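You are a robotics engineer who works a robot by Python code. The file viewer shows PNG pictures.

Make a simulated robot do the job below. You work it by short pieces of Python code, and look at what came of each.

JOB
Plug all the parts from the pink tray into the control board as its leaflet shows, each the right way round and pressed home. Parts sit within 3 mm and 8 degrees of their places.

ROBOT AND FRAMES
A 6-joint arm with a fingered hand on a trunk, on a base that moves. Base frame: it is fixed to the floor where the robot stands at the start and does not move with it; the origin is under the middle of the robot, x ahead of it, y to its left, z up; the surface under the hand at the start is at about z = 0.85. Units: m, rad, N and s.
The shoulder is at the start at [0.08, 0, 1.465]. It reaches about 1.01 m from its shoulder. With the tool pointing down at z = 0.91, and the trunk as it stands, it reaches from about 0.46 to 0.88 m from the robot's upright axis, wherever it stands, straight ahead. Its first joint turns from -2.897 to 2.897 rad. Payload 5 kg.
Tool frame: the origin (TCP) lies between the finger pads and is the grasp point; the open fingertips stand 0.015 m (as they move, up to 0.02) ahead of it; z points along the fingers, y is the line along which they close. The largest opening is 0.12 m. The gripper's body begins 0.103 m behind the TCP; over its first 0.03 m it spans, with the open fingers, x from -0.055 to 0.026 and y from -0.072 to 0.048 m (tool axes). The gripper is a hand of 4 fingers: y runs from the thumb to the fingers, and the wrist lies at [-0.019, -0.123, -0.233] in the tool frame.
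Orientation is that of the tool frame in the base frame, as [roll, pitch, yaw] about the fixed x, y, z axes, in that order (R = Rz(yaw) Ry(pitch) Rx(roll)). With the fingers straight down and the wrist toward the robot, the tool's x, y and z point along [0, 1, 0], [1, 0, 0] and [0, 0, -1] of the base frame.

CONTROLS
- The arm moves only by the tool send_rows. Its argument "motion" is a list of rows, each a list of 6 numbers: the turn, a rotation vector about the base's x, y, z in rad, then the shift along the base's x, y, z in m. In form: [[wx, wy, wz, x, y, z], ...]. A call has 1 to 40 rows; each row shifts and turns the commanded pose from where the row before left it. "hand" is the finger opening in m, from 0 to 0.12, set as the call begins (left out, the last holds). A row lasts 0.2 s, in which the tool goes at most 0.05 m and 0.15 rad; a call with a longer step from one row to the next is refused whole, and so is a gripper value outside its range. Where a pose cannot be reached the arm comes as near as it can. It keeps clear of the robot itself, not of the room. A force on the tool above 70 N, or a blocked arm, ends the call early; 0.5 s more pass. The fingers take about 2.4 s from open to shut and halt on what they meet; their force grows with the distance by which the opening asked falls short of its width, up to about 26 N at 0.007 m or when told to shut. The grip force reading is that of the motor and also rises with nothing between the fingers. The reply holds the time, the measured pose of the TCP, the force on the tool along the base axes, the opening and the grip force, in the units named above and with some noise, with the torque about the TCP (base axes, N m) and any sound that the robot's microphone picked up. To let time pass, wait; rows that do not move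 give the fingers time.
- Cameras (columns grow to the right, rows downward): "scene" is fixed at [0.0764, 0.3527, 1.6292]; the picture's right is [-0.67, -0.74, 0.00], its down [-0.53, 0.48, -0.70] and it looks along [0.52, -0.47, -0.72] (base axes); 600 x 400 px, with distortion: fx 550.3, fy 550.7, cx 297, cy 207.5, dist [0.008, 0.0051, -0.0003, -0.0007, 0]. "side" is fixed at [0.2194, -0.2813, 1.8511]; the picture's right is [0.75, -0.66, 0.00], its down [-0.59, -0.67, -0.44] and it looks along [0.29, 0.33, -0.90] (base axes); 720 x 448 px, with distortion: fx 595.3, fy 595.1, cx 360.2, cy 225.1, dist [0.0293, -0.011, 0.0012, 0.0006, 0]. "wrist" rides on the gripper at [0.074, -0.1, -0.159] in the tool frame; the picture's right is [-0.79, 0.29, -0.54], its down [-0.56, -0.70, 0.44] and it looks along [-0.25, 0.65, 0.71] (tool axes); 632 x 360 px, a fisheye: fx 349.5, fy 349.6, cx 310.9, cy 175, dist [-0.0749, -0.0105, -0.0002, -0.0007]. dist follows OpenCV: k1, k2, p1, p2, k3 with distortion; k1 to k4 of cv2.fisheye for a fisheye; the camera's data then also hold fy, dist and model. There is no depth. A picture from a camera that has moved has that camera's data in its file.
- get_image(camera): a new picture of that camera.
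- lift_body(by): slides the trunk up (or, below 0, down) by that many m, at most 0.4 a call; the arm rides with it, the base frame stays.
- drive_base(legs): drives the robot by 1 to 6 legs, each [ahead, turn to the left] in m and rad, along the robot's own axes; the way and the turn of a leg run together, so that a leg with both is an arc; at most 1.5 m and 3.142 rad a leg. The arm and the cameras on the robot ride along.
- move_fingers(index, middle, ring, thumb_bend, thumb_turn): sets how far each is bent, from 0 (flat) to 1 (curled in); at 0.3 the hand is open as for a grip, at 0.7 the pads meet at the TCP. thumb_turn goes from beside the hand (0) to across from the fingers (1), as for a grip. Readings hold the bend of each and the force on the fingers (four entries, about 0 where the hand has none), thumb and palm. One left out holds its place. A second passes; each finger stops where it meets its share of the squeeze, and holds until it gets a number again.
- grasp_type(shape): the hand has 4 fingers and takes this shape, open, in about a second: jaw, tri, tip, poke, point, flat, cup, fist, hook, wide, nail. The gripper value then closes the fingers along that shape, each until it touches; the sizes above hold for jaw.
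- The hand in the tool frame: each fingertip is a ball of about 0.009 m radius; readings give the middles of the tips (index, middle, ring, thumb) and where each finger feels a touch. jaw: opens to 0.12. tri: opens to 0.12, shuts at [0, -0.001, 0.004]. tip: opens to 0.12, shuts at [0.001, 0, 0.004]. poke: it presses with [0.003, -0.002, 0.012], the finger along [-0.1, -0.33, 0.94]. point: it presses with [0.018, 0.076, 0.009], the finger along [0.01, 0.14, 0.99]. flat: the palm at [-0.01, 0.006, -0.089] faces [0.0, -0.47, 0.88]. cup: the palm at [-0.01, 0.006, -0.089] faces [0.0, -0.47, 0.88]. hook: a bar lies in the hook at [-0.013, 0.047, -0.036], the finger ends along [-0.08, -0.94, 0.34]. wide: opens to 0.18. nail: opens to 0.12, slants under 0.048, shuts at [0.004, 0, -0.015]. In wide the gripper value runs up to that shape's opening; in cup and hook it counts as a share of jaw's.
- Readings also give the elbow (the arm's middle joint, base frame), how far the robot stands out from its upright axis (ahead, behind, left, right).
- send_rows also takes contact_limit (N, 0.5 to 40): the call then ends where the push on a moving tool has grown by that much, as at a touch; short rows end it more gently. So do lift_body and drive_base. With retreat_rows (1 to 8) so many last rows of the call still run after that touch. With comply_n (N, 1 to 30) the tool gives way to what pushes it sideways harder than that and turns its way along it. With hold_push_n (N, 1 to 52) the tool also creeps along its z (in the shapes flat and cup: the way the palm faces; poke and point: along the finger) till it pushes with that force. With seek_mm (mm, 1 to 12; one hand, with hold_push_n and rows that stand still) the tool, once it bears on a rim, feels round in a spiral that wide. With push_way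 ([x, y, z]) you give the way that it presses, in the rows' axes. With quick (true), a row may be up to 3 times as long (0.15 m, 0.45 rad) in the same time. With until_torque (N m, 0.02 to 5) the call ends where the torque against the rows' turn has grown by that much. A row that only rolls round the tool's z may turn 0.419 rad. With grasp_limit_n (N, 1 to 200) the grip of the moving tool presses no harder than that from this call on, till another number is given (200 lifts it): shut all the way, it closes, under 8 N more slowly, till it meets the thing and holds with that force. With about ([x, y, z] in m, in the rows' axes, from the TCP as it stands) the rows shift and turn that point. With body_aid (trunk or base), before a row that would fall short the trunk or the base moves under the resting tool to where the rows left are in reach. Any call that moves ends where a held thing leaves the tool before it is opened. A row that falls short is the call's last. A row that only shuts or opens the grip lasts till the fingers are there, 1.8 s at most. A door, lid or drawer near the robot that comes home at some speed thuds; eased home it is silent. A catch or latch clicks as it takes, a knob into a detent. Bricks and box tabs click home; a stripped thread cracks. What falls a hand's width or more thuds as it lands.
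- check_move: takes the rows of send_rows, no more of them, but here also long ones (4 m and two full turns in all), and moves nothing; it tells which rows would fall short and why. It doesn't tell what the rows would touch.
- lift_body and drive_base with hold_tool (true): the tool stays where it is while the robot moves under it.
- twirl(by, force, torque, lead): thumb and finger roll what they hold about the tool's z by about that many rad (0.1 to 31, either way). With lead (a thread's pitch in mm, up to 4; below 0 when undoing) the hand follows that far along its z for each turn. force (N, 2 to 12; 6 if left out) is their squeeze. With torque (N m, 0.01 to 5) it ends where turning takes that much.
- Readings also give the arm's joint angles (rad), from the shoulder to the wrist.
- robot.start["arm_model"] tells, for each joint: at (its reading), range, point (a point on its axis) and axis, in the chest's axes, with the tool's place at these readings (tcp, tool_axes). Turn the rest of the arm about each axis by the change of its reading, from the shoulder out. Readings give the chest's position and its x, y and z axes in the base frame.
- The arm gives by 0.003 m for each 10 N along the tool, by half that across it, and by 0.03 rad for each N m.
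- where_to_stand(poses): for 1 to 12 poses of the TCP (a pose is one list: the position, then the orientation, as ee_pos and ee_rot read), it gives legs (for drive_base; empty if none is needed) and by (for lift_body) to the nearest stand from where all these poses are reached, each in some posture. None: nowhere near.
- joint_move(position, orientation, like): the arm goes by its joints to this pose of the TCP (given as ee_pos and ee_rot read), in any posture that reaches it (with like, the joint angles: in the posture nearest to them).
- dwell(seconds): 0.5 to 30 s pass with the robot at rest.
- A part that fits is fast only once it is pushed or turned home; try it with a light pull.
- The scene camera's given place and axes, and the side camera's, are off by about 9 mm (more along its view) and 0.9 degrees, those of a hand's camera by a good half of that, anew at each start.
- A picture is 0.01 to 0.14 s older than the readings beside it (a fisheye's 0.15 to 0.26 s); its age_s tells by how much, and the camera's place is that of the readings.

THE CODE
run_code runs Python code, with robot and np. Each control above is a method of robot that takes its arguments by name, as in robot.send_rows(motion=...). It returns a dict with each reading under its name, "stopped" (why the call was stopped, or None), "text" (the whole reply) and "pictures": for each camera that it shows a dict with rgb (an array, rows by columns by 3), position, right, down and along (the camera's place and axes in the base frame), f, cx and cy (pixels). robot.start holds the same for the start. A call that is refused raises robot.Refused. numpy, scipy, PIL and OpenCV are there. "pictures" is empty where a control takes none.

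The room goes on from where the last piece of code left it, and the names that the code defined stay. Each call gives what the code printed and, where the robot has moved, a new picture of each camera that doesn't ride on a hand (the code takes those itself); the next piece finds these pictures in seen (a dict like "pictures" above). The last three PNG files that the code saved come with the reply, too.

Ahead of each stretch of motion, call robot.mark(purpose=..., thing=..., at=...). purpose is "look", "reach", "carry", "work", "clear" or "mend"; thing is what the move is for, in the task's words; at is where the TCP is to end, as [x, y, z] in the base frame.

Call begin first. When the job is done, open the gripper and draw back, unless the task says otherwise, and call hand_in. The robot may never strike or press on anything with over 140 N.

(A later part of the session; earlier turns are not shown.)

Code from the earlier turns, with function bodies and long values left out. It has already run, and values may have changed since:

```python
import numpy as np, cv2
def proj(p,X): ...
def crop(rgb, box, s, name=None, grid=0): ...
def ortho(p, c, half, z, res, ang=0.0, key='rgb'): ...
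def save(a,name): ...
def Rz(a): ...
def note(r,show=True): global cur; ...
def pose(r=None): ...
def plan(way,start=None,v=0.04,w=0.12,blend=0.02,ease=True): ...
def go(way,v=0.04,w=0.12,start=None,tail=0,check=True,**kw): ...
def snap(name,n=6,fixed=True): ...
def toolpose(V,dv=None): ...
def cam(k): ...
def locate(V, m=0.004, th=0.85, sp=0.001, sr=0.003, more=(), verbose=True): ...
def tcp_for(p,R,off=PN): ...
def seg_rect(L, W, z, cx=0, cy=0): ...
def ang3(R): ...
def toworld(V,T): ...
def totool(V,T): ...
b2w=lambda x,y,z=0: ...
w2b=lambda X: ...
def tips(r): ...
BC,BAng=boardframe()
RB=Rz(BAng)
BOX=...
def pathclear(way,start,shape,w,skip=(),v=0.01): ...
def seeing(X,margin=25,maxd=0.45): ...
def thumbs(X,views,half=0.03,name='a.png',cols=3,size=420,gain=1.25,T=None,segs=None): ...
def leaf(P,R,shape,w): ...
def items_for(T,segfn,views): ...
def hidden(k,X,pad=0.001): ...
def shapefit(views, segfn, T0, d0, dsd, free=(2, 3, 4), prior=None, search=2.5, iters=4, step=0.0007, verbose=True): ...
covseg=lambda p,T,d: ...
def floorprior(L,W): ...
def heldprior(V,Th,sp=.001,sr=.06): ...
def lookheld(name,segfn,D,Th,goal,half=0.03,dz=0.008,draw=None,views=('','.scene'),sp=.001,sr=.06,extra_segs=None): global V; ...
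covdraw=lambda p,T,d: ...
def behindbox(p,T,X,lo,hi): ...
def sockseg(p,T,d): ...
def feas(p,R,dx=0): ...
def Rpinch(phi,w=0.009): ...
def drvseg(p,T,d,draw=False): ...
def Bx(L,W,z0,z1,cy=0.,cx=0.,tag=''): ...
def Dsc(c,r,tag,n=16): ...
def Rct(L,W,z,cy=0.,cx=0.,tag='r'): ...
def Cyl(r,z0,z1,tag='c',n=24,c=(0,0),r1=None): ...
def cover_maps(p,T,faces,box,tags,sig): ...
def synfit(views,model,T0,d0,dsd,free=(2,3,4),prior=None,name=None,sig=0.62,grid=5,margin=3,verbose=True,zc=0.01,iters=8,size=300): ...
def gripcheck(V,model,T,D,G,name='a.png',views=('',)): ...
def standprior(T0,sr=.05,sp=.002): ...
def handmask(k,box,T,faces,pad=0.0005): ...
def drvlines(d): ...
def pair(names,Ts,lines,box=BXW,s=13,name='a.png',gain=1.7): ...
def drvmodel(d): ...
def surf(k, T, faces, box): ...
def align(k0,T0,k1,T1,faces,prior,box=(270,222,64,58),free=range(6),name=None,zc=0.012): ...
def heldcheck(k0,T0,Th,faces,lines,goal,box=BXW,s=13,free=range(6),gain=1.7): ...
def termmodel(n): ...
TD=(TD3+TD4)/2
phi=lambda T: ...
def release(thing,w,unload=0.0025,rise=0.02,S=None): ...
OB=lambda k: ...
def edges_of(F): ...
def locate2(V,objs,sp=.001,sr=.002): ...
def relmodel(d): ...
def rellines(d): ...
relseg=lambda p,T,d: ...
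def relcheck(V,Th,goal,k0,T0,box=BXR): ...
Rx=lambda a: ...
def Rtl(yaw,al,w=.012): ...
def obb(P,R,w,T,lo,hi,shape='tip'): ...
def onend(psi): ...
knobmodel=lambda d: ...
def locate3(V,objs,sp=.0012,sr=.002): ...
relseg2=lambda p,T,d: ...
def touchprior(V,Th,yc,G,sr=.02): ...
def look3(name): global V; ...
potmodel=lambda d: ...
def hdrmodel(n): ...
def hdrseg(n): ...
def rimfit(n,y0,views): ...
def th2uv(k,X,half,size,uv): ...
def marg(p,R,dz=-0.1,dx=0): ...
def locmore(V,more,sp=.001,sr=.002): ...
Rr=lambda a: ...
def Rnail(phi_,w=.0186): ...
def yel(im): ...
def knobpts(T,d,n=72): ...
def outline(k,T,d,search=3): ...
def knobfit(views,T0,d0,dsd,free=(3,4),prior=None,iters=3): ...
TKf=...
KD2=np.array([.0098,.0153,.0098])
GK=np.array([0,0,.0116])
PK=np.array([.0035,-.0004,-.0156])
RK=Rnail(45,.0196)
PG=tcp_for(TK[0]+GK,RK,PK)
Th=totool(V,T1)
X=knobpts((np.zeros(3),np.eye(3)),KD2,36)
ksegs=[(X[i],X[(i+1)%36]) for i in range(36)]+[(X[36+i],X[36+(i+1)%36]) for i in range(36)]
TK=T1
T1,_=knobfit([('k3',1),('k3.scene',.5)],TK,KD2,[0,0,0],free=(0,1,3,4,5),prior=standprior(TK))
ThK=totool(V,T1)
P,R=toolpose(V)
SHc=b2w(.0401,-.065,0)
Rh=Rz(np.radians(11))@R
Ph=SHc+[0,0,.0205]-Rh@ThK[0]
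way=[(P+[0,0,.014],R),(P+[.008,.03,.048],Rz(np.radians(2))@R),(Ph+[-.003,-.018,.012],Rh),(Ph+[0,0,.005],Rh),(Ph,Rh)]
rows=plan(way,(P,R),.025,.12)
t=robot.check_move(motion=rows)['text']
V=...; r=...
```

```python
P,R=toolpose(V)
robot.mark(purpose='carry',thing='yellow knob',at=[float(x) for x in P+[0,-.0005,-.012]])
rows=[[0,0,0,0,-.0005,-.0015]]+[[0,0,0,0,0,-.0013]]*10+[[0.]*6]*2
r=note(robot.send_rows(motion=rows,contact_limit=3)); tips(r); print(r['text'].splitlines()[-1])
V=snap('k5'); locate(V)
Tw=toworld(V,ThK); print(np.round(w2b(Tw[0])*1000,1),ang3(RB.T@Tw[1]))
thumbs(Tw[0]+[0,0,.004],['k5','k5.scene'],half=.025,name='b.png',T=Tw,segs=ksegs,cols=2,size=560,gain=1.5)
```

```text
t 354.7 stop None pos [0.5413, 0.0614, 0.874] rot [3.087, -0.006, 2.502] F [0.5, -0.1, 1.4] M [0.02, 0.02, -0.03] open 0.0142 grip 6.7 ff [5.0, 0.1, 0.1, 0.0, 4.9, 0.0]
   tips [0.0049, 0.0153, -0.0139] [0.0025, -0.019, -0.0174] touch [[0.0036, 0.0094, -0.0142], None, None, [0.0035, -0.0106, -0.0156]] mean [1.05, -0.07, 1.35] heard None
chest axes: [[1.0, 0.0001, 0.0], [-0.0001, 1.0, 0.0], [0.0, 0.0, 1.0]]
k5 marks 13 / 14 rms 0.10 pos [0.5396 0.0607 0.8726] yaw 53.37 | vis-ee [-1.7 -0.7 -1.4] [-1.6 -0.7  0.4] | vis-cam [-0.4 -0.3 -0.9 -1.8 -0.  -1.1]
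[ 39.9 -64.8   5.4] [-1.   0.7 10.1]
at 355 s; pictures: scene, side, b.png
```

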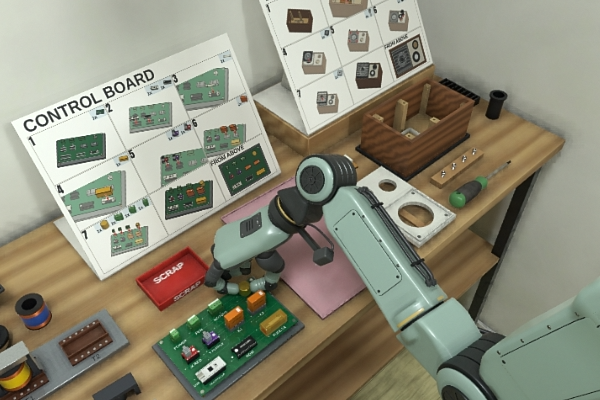

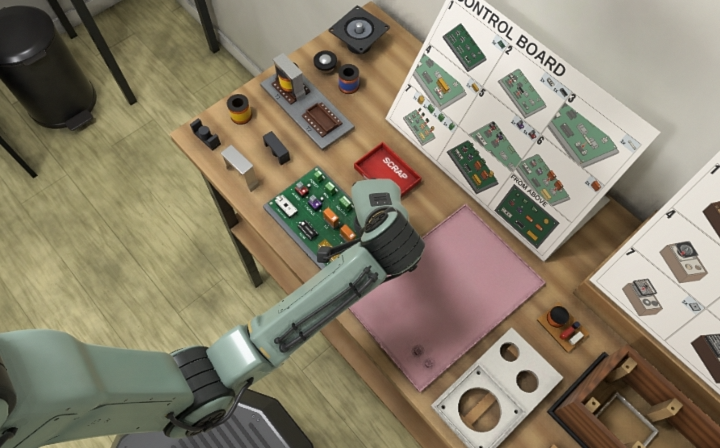

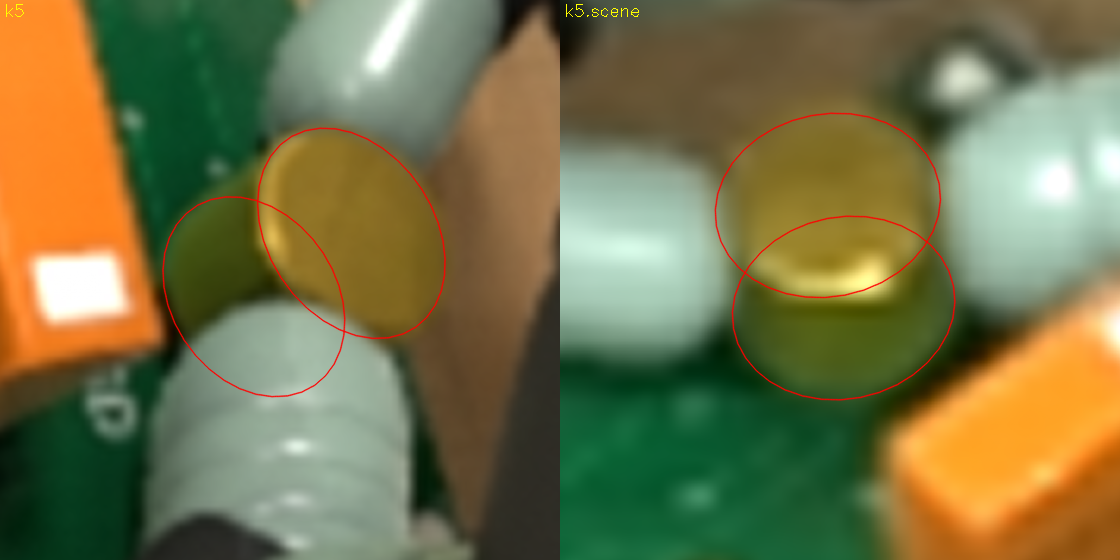

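```python
P,R=toolpose(V)
robot.mark(purpose='work',thing='yellow knob',at=[float(x) for x in P+[0,0,-.002]])
r=note(robot.send_rows(motion=[[0,0,0,0,0,-.001]]*6+[[0.]*6]*2,hand=0,grasp_limit_n=15,contact_limit=14)); tips(r); print(r['text'].splitlines()[-1])
V=snap('k6'); locate(V)
Tw=toworld(V,ThK); print(np.round(w2b(Tw[0])*1000,1),ang3(RB.T@Tw[1]))
thumbs(Tw[0]+[0,0,.004],['k6','k6.scene'],half=.025,name='b.png',T=Tw,segs=ksegs,cols=2,size=560,gain=1.5)
```

```text
t 356.5 stop None pos [0.5423, 0.0605, 0.8724] rot [3.088, -0.004, 2.502] F [0.7, -1.7, 8.7] M [0.02, 0.1, 0.06] open 0.0147 grip 15.3 ff [14.9, 0.0, 0.0, 0.0, 16.3, 0.0]
   tips [0.0052, 0.0159, -0.0151] [0.0027, -0.0179, -0.0165] touch [[0.0032, 0.0086, -0.0146], None, None, [0.0039, -0.0114, -0.0162]] mean [0.79, -1.84, 9.01] heard snap
heard: snap
k6 marks 12 / 13 rms 0.12 pos [0.5397 0.0606 0.8711] yaw 53.37 | vis-ee [-2.6  0.1 -1.3] [ 0.3 -2.1  0.3] | vis-cam [ 0.1 -0.3 -1.4 -2.6  1.6 -0.6]
[ 40.  -64.9   4. ] [-1.   0.5 10.1]
at 357 s; pictures: scene, side, b.png
```

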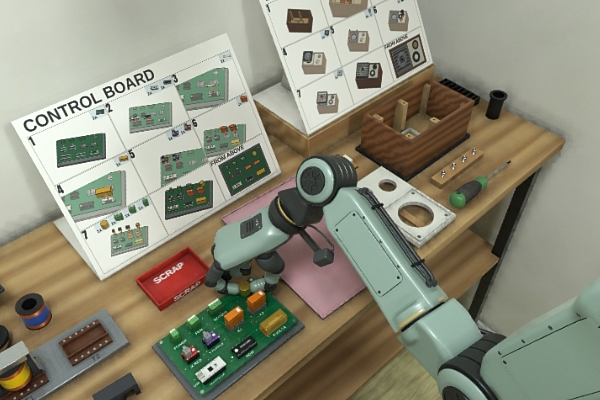

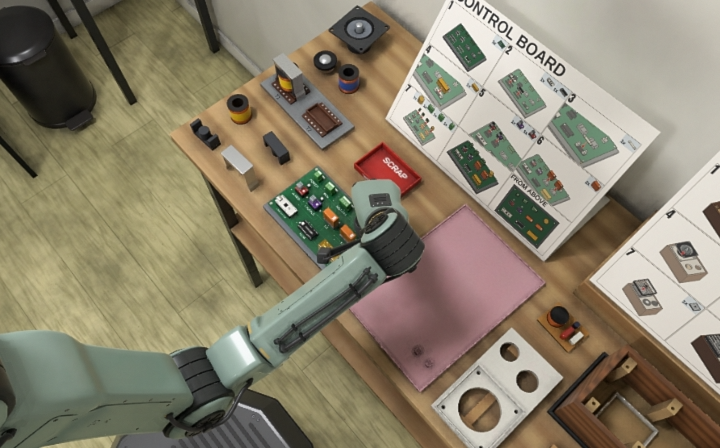

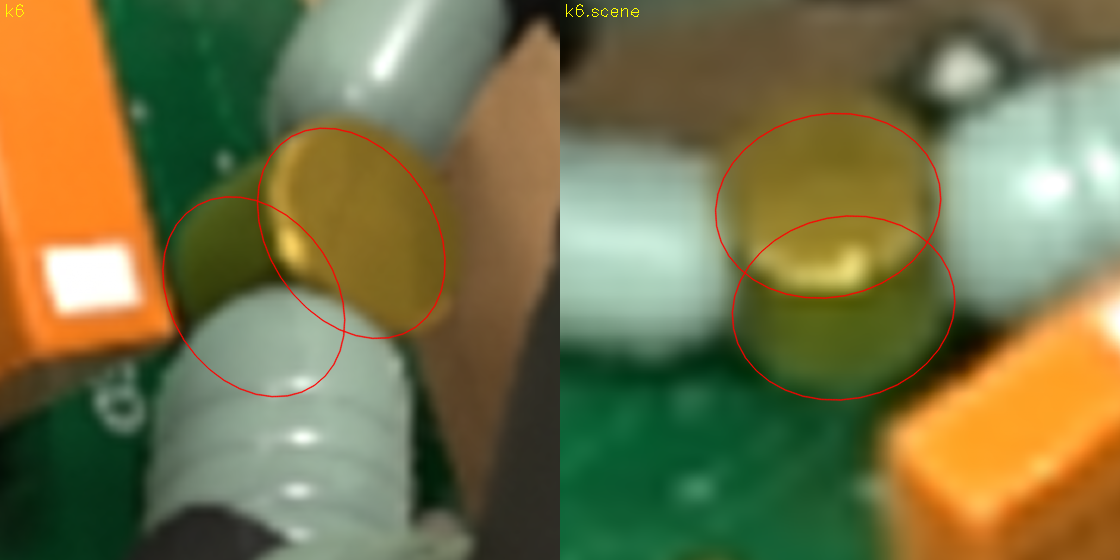

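```python
S0=toolpose(V); E0=pose(); PE=np.array([.53,-.02,.975])
robot.mark(purpose='clear',thing='yellow knob',at=[float(x) for x in PE])
note(robot.send_rows(motion=[[0,0,0,0,0,.0045]]))
r=note(robot.send_rows(motion=[[0.]*6,[0,0,0,0,0,.006],[0,0,0,0,0,.02]],hand=0.028)); tips(r)
E1=pose(); S1=(S0[0]+E1[0]-E0[0],E1[1]@E0[1].T@S0[1])
way=[(S1[0]+[0,-.008,.03],S1[1]),(PE,S1[1])]
r=go(way,start=S1,v=.025,tail=3,hand=0.06); tips(r)
V=snap('end',n=10); locate(V)
save(V['wrist']['f32']*1.2,'a.png')
thumbs(BC+[0,0,.01],['end'],half=.12,name='b.png',cols=1,size=1000,gain=1.25)
thumbs(BC+[0,0,.01],['end.scene','end.side'],half=.125,name='c.png',cols=2,size=660,gain=1.1)
```

```text
t 357.0 stop None pos [0.5401, 0.0599, 0.8734] rot [3.089, -0.008, 2.501] F [1.1, -1.4, 3.2] M [0.01, 0.02, 0.04] open 0.0138 grip 14.9 ff [13.7, 0.0, 0.1, 0.1, 14.7, 0.0]
t 358.9 stop None pos [0.5405, 0.0593, 0.8991] rot [3.09, -0.005, 2.502] F [0.4, -0.3, -0.3] M [0.0, 0.01, -0.02] open 0.0292 grip 0.1 ff [0.1, 0.0, 0.0, 0.0, 0.0, 0.0]
   tips [0.0038, 0.0241, -0.0156] [0.0032, -0.0241, -0.0157] touch None mean None heard None
t 360.7 stop None pos [0.5334, -0.0181, 0.9746] rot [3.09, -0.005, 2.502] F [-0.3, 0.1, -0.2] M [-0.03, 0.01, -0.02] open 0.0602 grip 0.1 ff [0.0, 0.0, 0.0, 0.1, 0.1, 0.0]
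   tips [0.0, 0.039, -0.0048] [0.0, -0.04, -0.0058] touch None mean [-0.02, -0.16, -0.28] heard None
end marks 17 / 17 rms 0.22 pos [ 0.5323 -0.0178  0.9746] yaw 53.34 | vis-ee [-1.1  0.3  0. ] [-1.2 -0.1  0. ] | vis-cam [ 0.8 -0.3 -0.  -0.8  0.8  0.2]
at 361 s; pictures: scene, side, a.png, b.png, c.png
```

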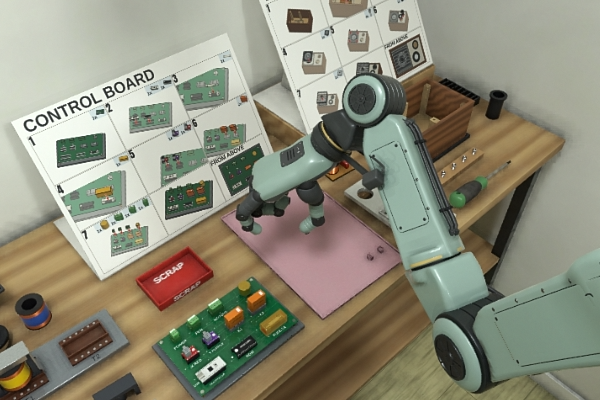

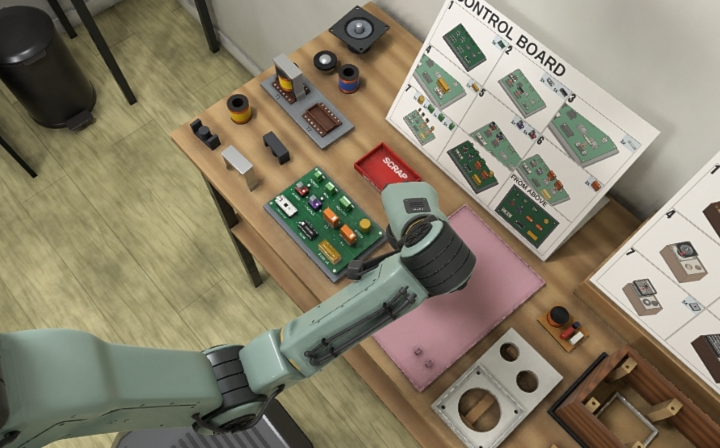

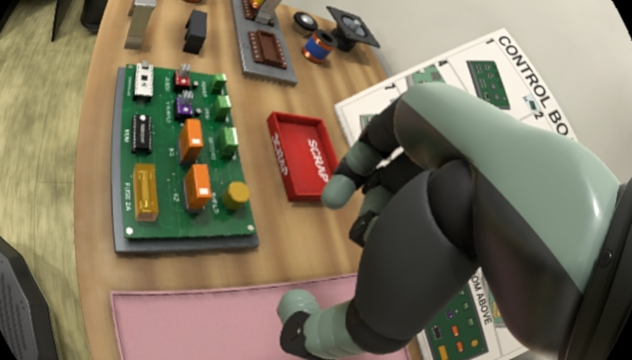

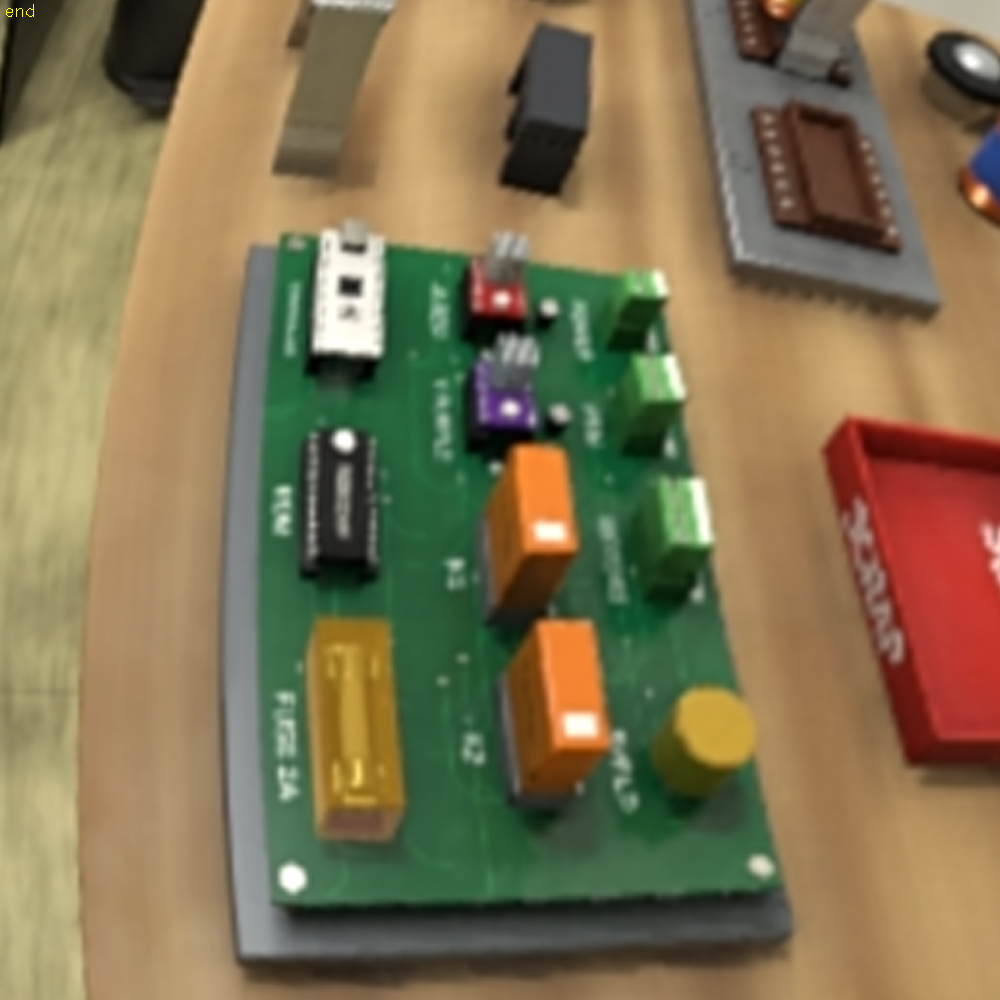

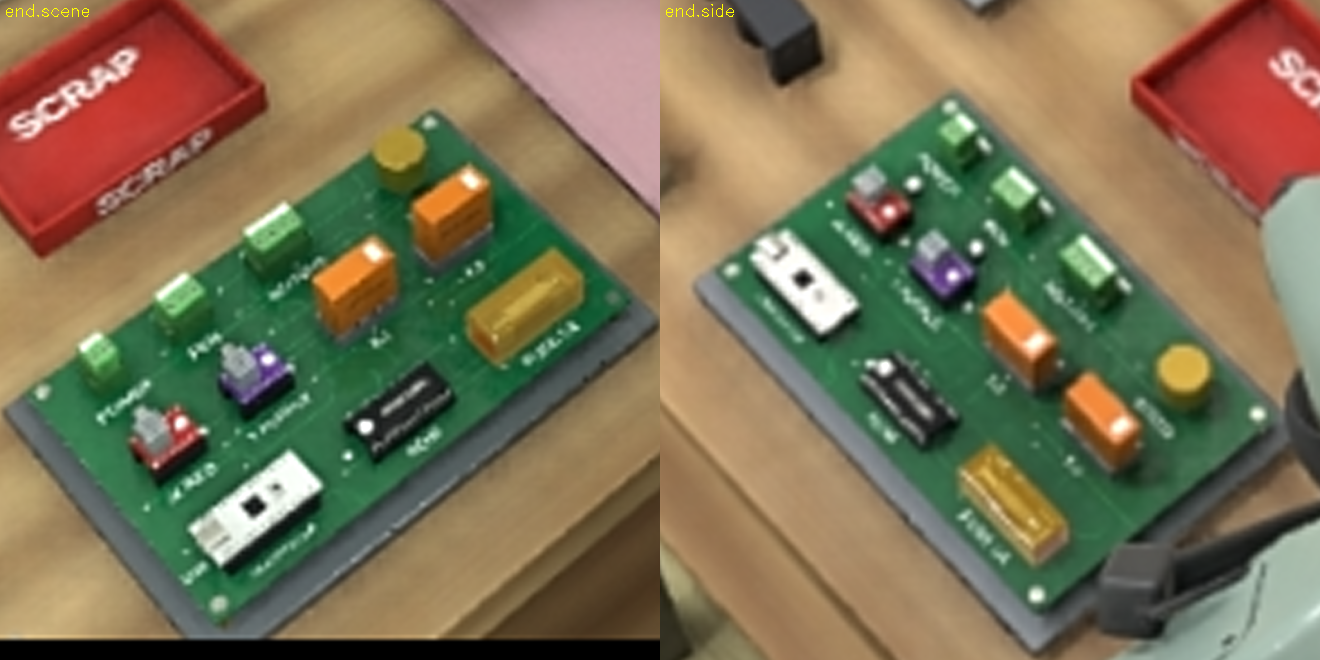

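```python
im=cam('t3c')['f32']; src=np.float32([[31,147],[110,13],[150,110],[100,232]]); dst=np.float32([[40,40],[990,40],[990,640],[40,640]])
lf=cv2.warpPerspective(im*1.5,cv2.getPerspectiveTransform(src,dst),(1030,680),flags=cv2.INTER_CUBIC); save(lf,'a.png')
o=ortho(cam('end.side'),BC,(.068,.103),BC[2]+.016,.0002,BAng,'f32'); save(o,'b.png')
vs=[('end',1),('end.scene',1),('end.side',1),('k4',1),('k5',1)]
for n in (2,3,4):
    T0=(b2w(.0439,{2:.0701,3:.0351,4:-.0078}[n],.002),RB)
    Tn,_=synfit(vs,termmodel(n),T0,TD,[0]*len(TD),free=(2,3,4,5),verbose=False); print('t',n,np.round(w2b(Tn[0])*1000,1),ang3(RB.T@Tn[1]))
rm=lambda d: Bx(.029,.0135,.0075,.0335,tag='b')+Rct(.005,.006,.0335,-.009,0,'mark')
for nm,k in (('K1','s_K1'),('K2','s_K2')):
    T0=(np.array([BOX[k][0],BOX[k][1],BC[2]]),RB)
    Tn,_=synfit(vs,rm,T0,[0.],[0],free=range(6),verbose=False,prior=lambda t,R,d:(t-T0[0])/.005); print(nm,np.round(w2b(Tn[0])*1000,1),ang3(RB.T@Tn[1]),'socket',np.round(w2b(T0[0])*1000,1))
km=lambda d: Cyl(.0097,0,.0155,n=32)
Tn,_=synfit([('end',1),('end.scene',1),('end.side',1)],km,(b2w(.04,-.065,.006),RB),[0.],[0],free=(3,4,5),verbose=False); print('knob',np.round(w2b(Tn[0])*1000,1))
d=np.abs(cam('end.scene')['f32']-cam('scene')['f32']).mean(2); save(np.hstack([cam('scene')['f32'],cam('end.scene')['f32']]),'c.png')
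```

```text
t 2 [44.1 70.2  1.3] [0.  0.  1.4]
t 3 [43.5 35.3  1.7] [0.  0.  3.4]
t 4 [43.7 -7.6  2.1] [ 0.   0.  -0.2]
K1 [  4.5 -14.9  -1.4] [-0.4 -2.4 -0.5] socket [  3.2 -15.1   0. ]
K2 [  5.6 -58.3  -2.7] [ 3.7 -1.6  1.2] socket [  3.2 -60.2   0. ]
knob [ 40.4 -64.7   6.1]
at 361 s; pictures: a.png, b.png, c.png
```

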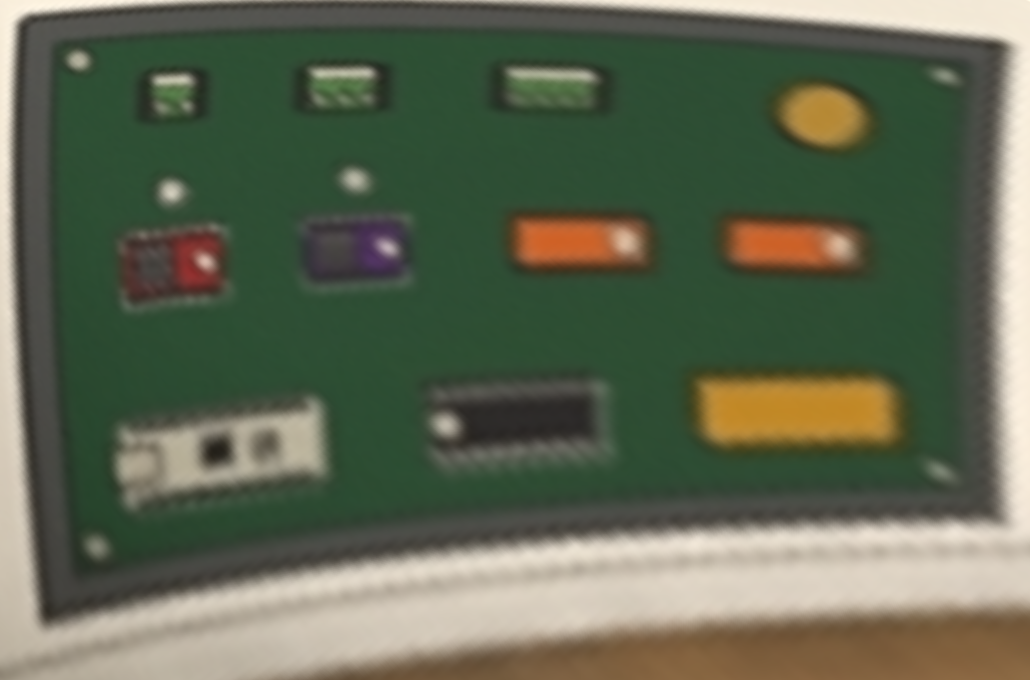

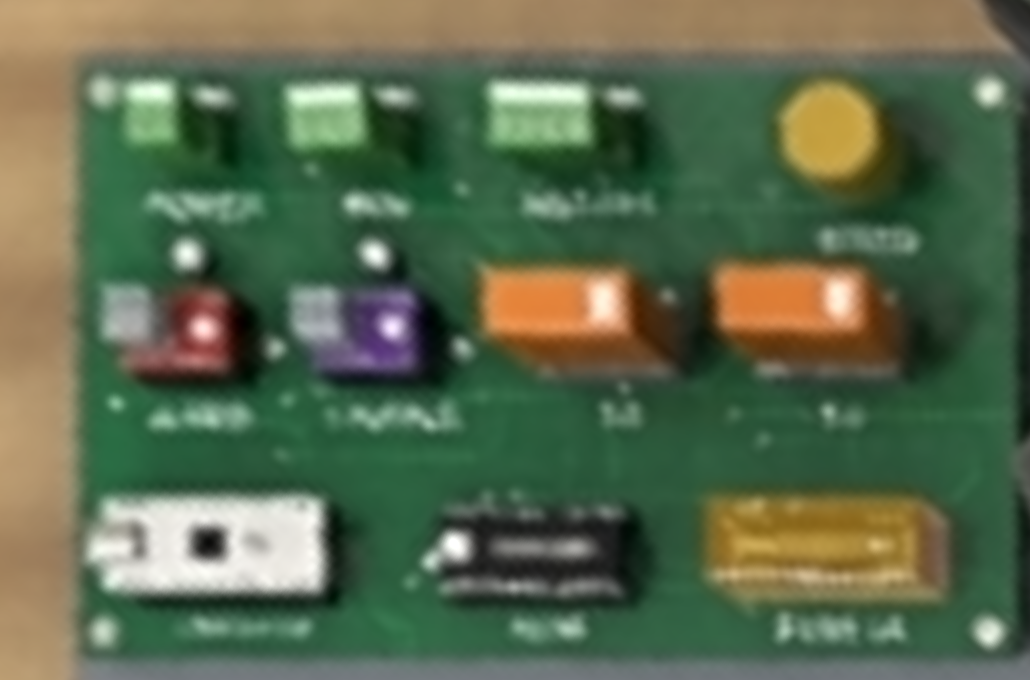

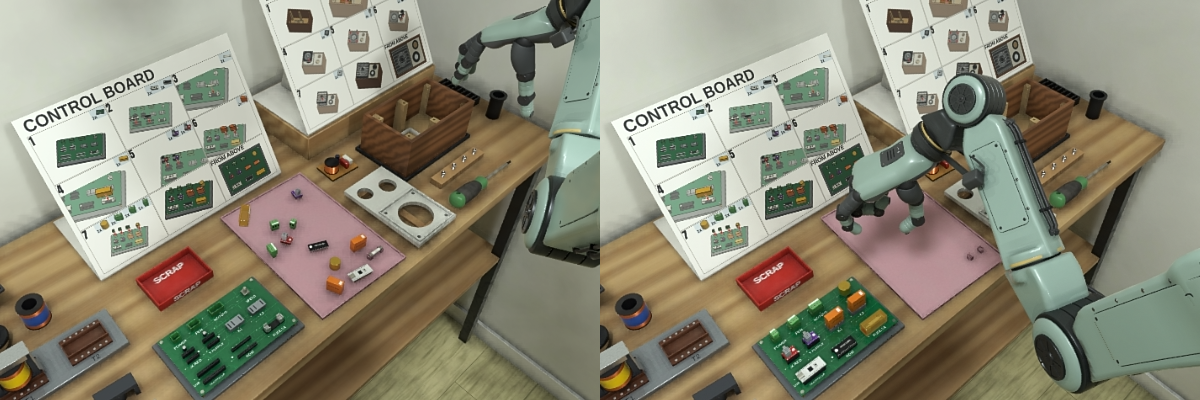

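```python
sg=lambda p,T,d: seg_rect(d[0],d[1],0)
for nm,k in (('K1','s_K1'),('K2','s_K2')):
    T0=(np.array([BOX[k][0],BOX[k][1],BC[2]+.0333]),RB)
    Tn,d=shapefit([('end',1),('end.scene',.7),('end.side',.7),('k4',1),('k5',1)],sg,T0,[.029,.013],[.001,.001],free=range(6),search=2.0)
    print(nm,'top',np.round(w2b(Tn[0])*1000,1),ang3(RB.T@Tn[1]))
    if nm=='K2': thumbs(Tn[0]-[0,0,.008],['end','k5','end.scene'],half=.03,name='a.png',T=T0,segs=seg_rect(.029,.013,0))
```

```text
fit [0.4985 0.1111 0.903 ] [1.5 0.2 2.1] d [28.1 12.6] sd [15.8 25.3 10.4  0.1  0.2  0.2  0.3  0.2] [('end', 111, 0.23), ('end.scene', 109, 0.31), ('end.side', 114, 0.25), ('k4', 112, 0.25), ('k5', 110, 0.29)]
K1 top [  2.9 -14.7  32.2] [1.5 0.2 1.6]
fit [0.4994 0.0646 0.9039] [4.6 2.7 2.4] d [28.3 12.7] sd [14.6 31.9 10.5  0.1  0.1  0.2  0.1  0.3] [('end', 114, 0.21), ('end.scene', 113, 0.25), ('end.side', 115, 0.3), ('k4', 116, 0.23), ('k5', 115, 0.21)]
K2 top [  3.4 -61.3  33.1] [4.6 2.7 1.9]
at 361 s; pictures: a.png
```

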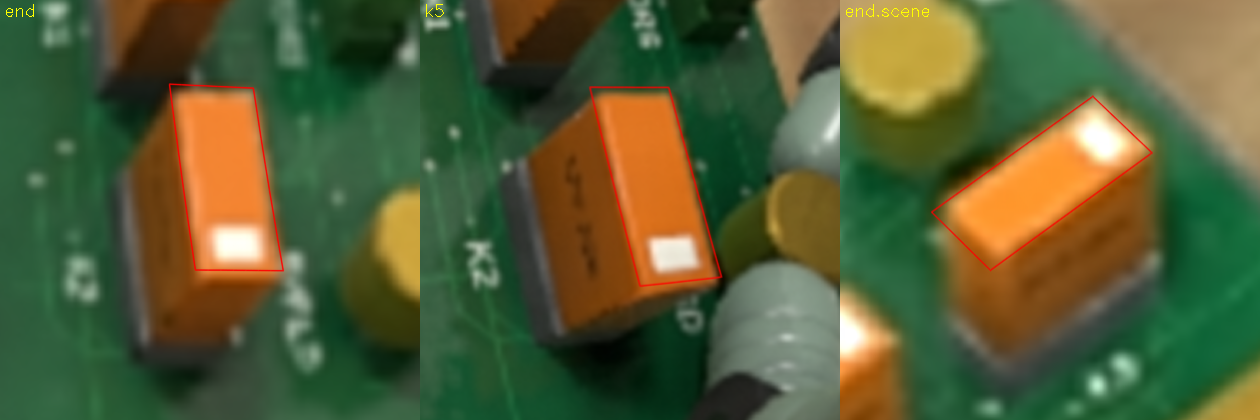

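```python
vs=[(k,1) for k in ['end','k4','k5','k1','k2','t4h','t4i','t4l','t2a','t3e','t3g']]+[('end.scene',.7),('end.side',.7)]
for nm,k in (('K1','s_K1'),('K2','s_K2')):
    T0=(np.array([BOX[k][0],BOX[k][1],BC[2]+.0328]),RB)
    ok=[(v,w) for v,w in vs if '.' in v or v in [a[0] for a in seeing(T0[0],margin=30)]]
    Tn,d=shapefit(ok,sg,T0,[.0285,.0127],[.001,.001],free=range(6),search=2.0)
    print(nm,'top',np.round(w2b(Tn[0])*1000,1),ang3(RB.T@Tn[1]))
save(np.vstack([np.hstack([crop(cam(v)['f32']*1.4,(u[0]-45,u[1]-45,u[0]+45,u[1]+45),6) for u in [proj(cam(v),b2w(.003,y,.015)) for y in (-.015,-.060)]]) for v in ('k5','t4l')]),'a.png')
```

```text
fit [0.4985 0.1111 0.9031] [ 0.7 -1.9  1.3] d [28.3 12.2] sd [ 7.  10.8  3.   0.   0.1  0.1  0.1  0. ] [('end', 110, 0.25), ('k4', 113, 0.26), ('k5', 111, 0.3), ('t4h', 108, 0.25), ('t4i', 111, 0.3), ('t4l', 112, 0.28), ('t2a', 110, 0.49), ('t3e', 114, 0.37), ('t3g', 113, 0.36), ('end.scene', 109, 0.32), ('end.side', 114, 0.25)]
K1 top [  2.9 -14.8  32.3] [ 0.7 -1.9  0.8]
fit [0.4998 0.0649 0.9033] [3.9 5.1 1.8] d [28.4 13.2] sd [ 9.1 14.5  4.7  0.1  0.   0.1  0.1  0.1] [('end', 114, 0.24), ('k4', 116, 0.33), ('k5', 116, 0.26), ('t4h', 80, 0.45), ('t4i', 79, 0.42), ('t4l', 116, 0.51), ('t2a', 74, 0.67), ('end.scene', 114, 0.3), ('end.side', 115, 0.34)]
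K2 top [  3.8 -61.   32.6] [3.9 5.1 1.3]
at 361 s; pictures: a.png
```

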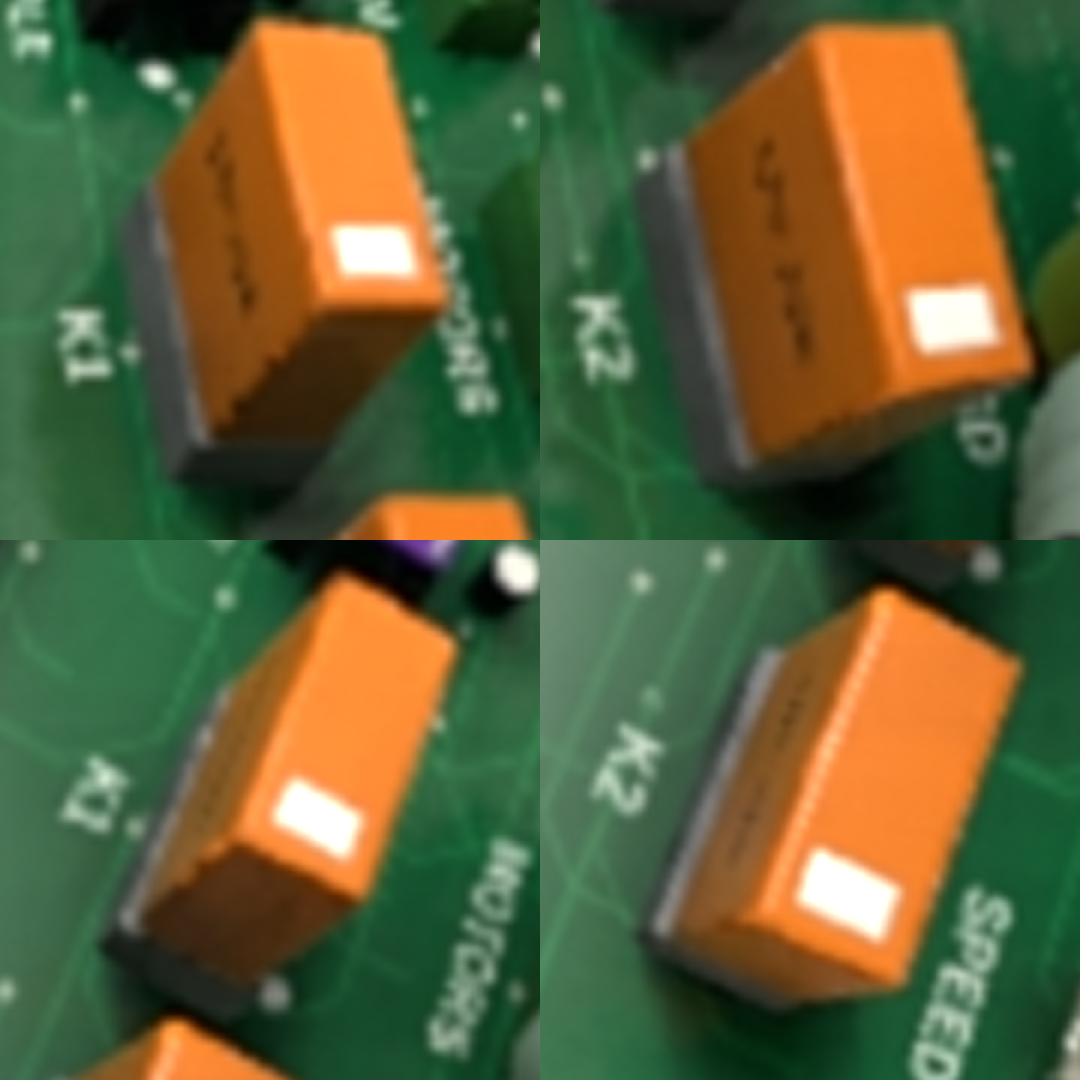

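Request:
hand_in()

```text
Handed in.
```

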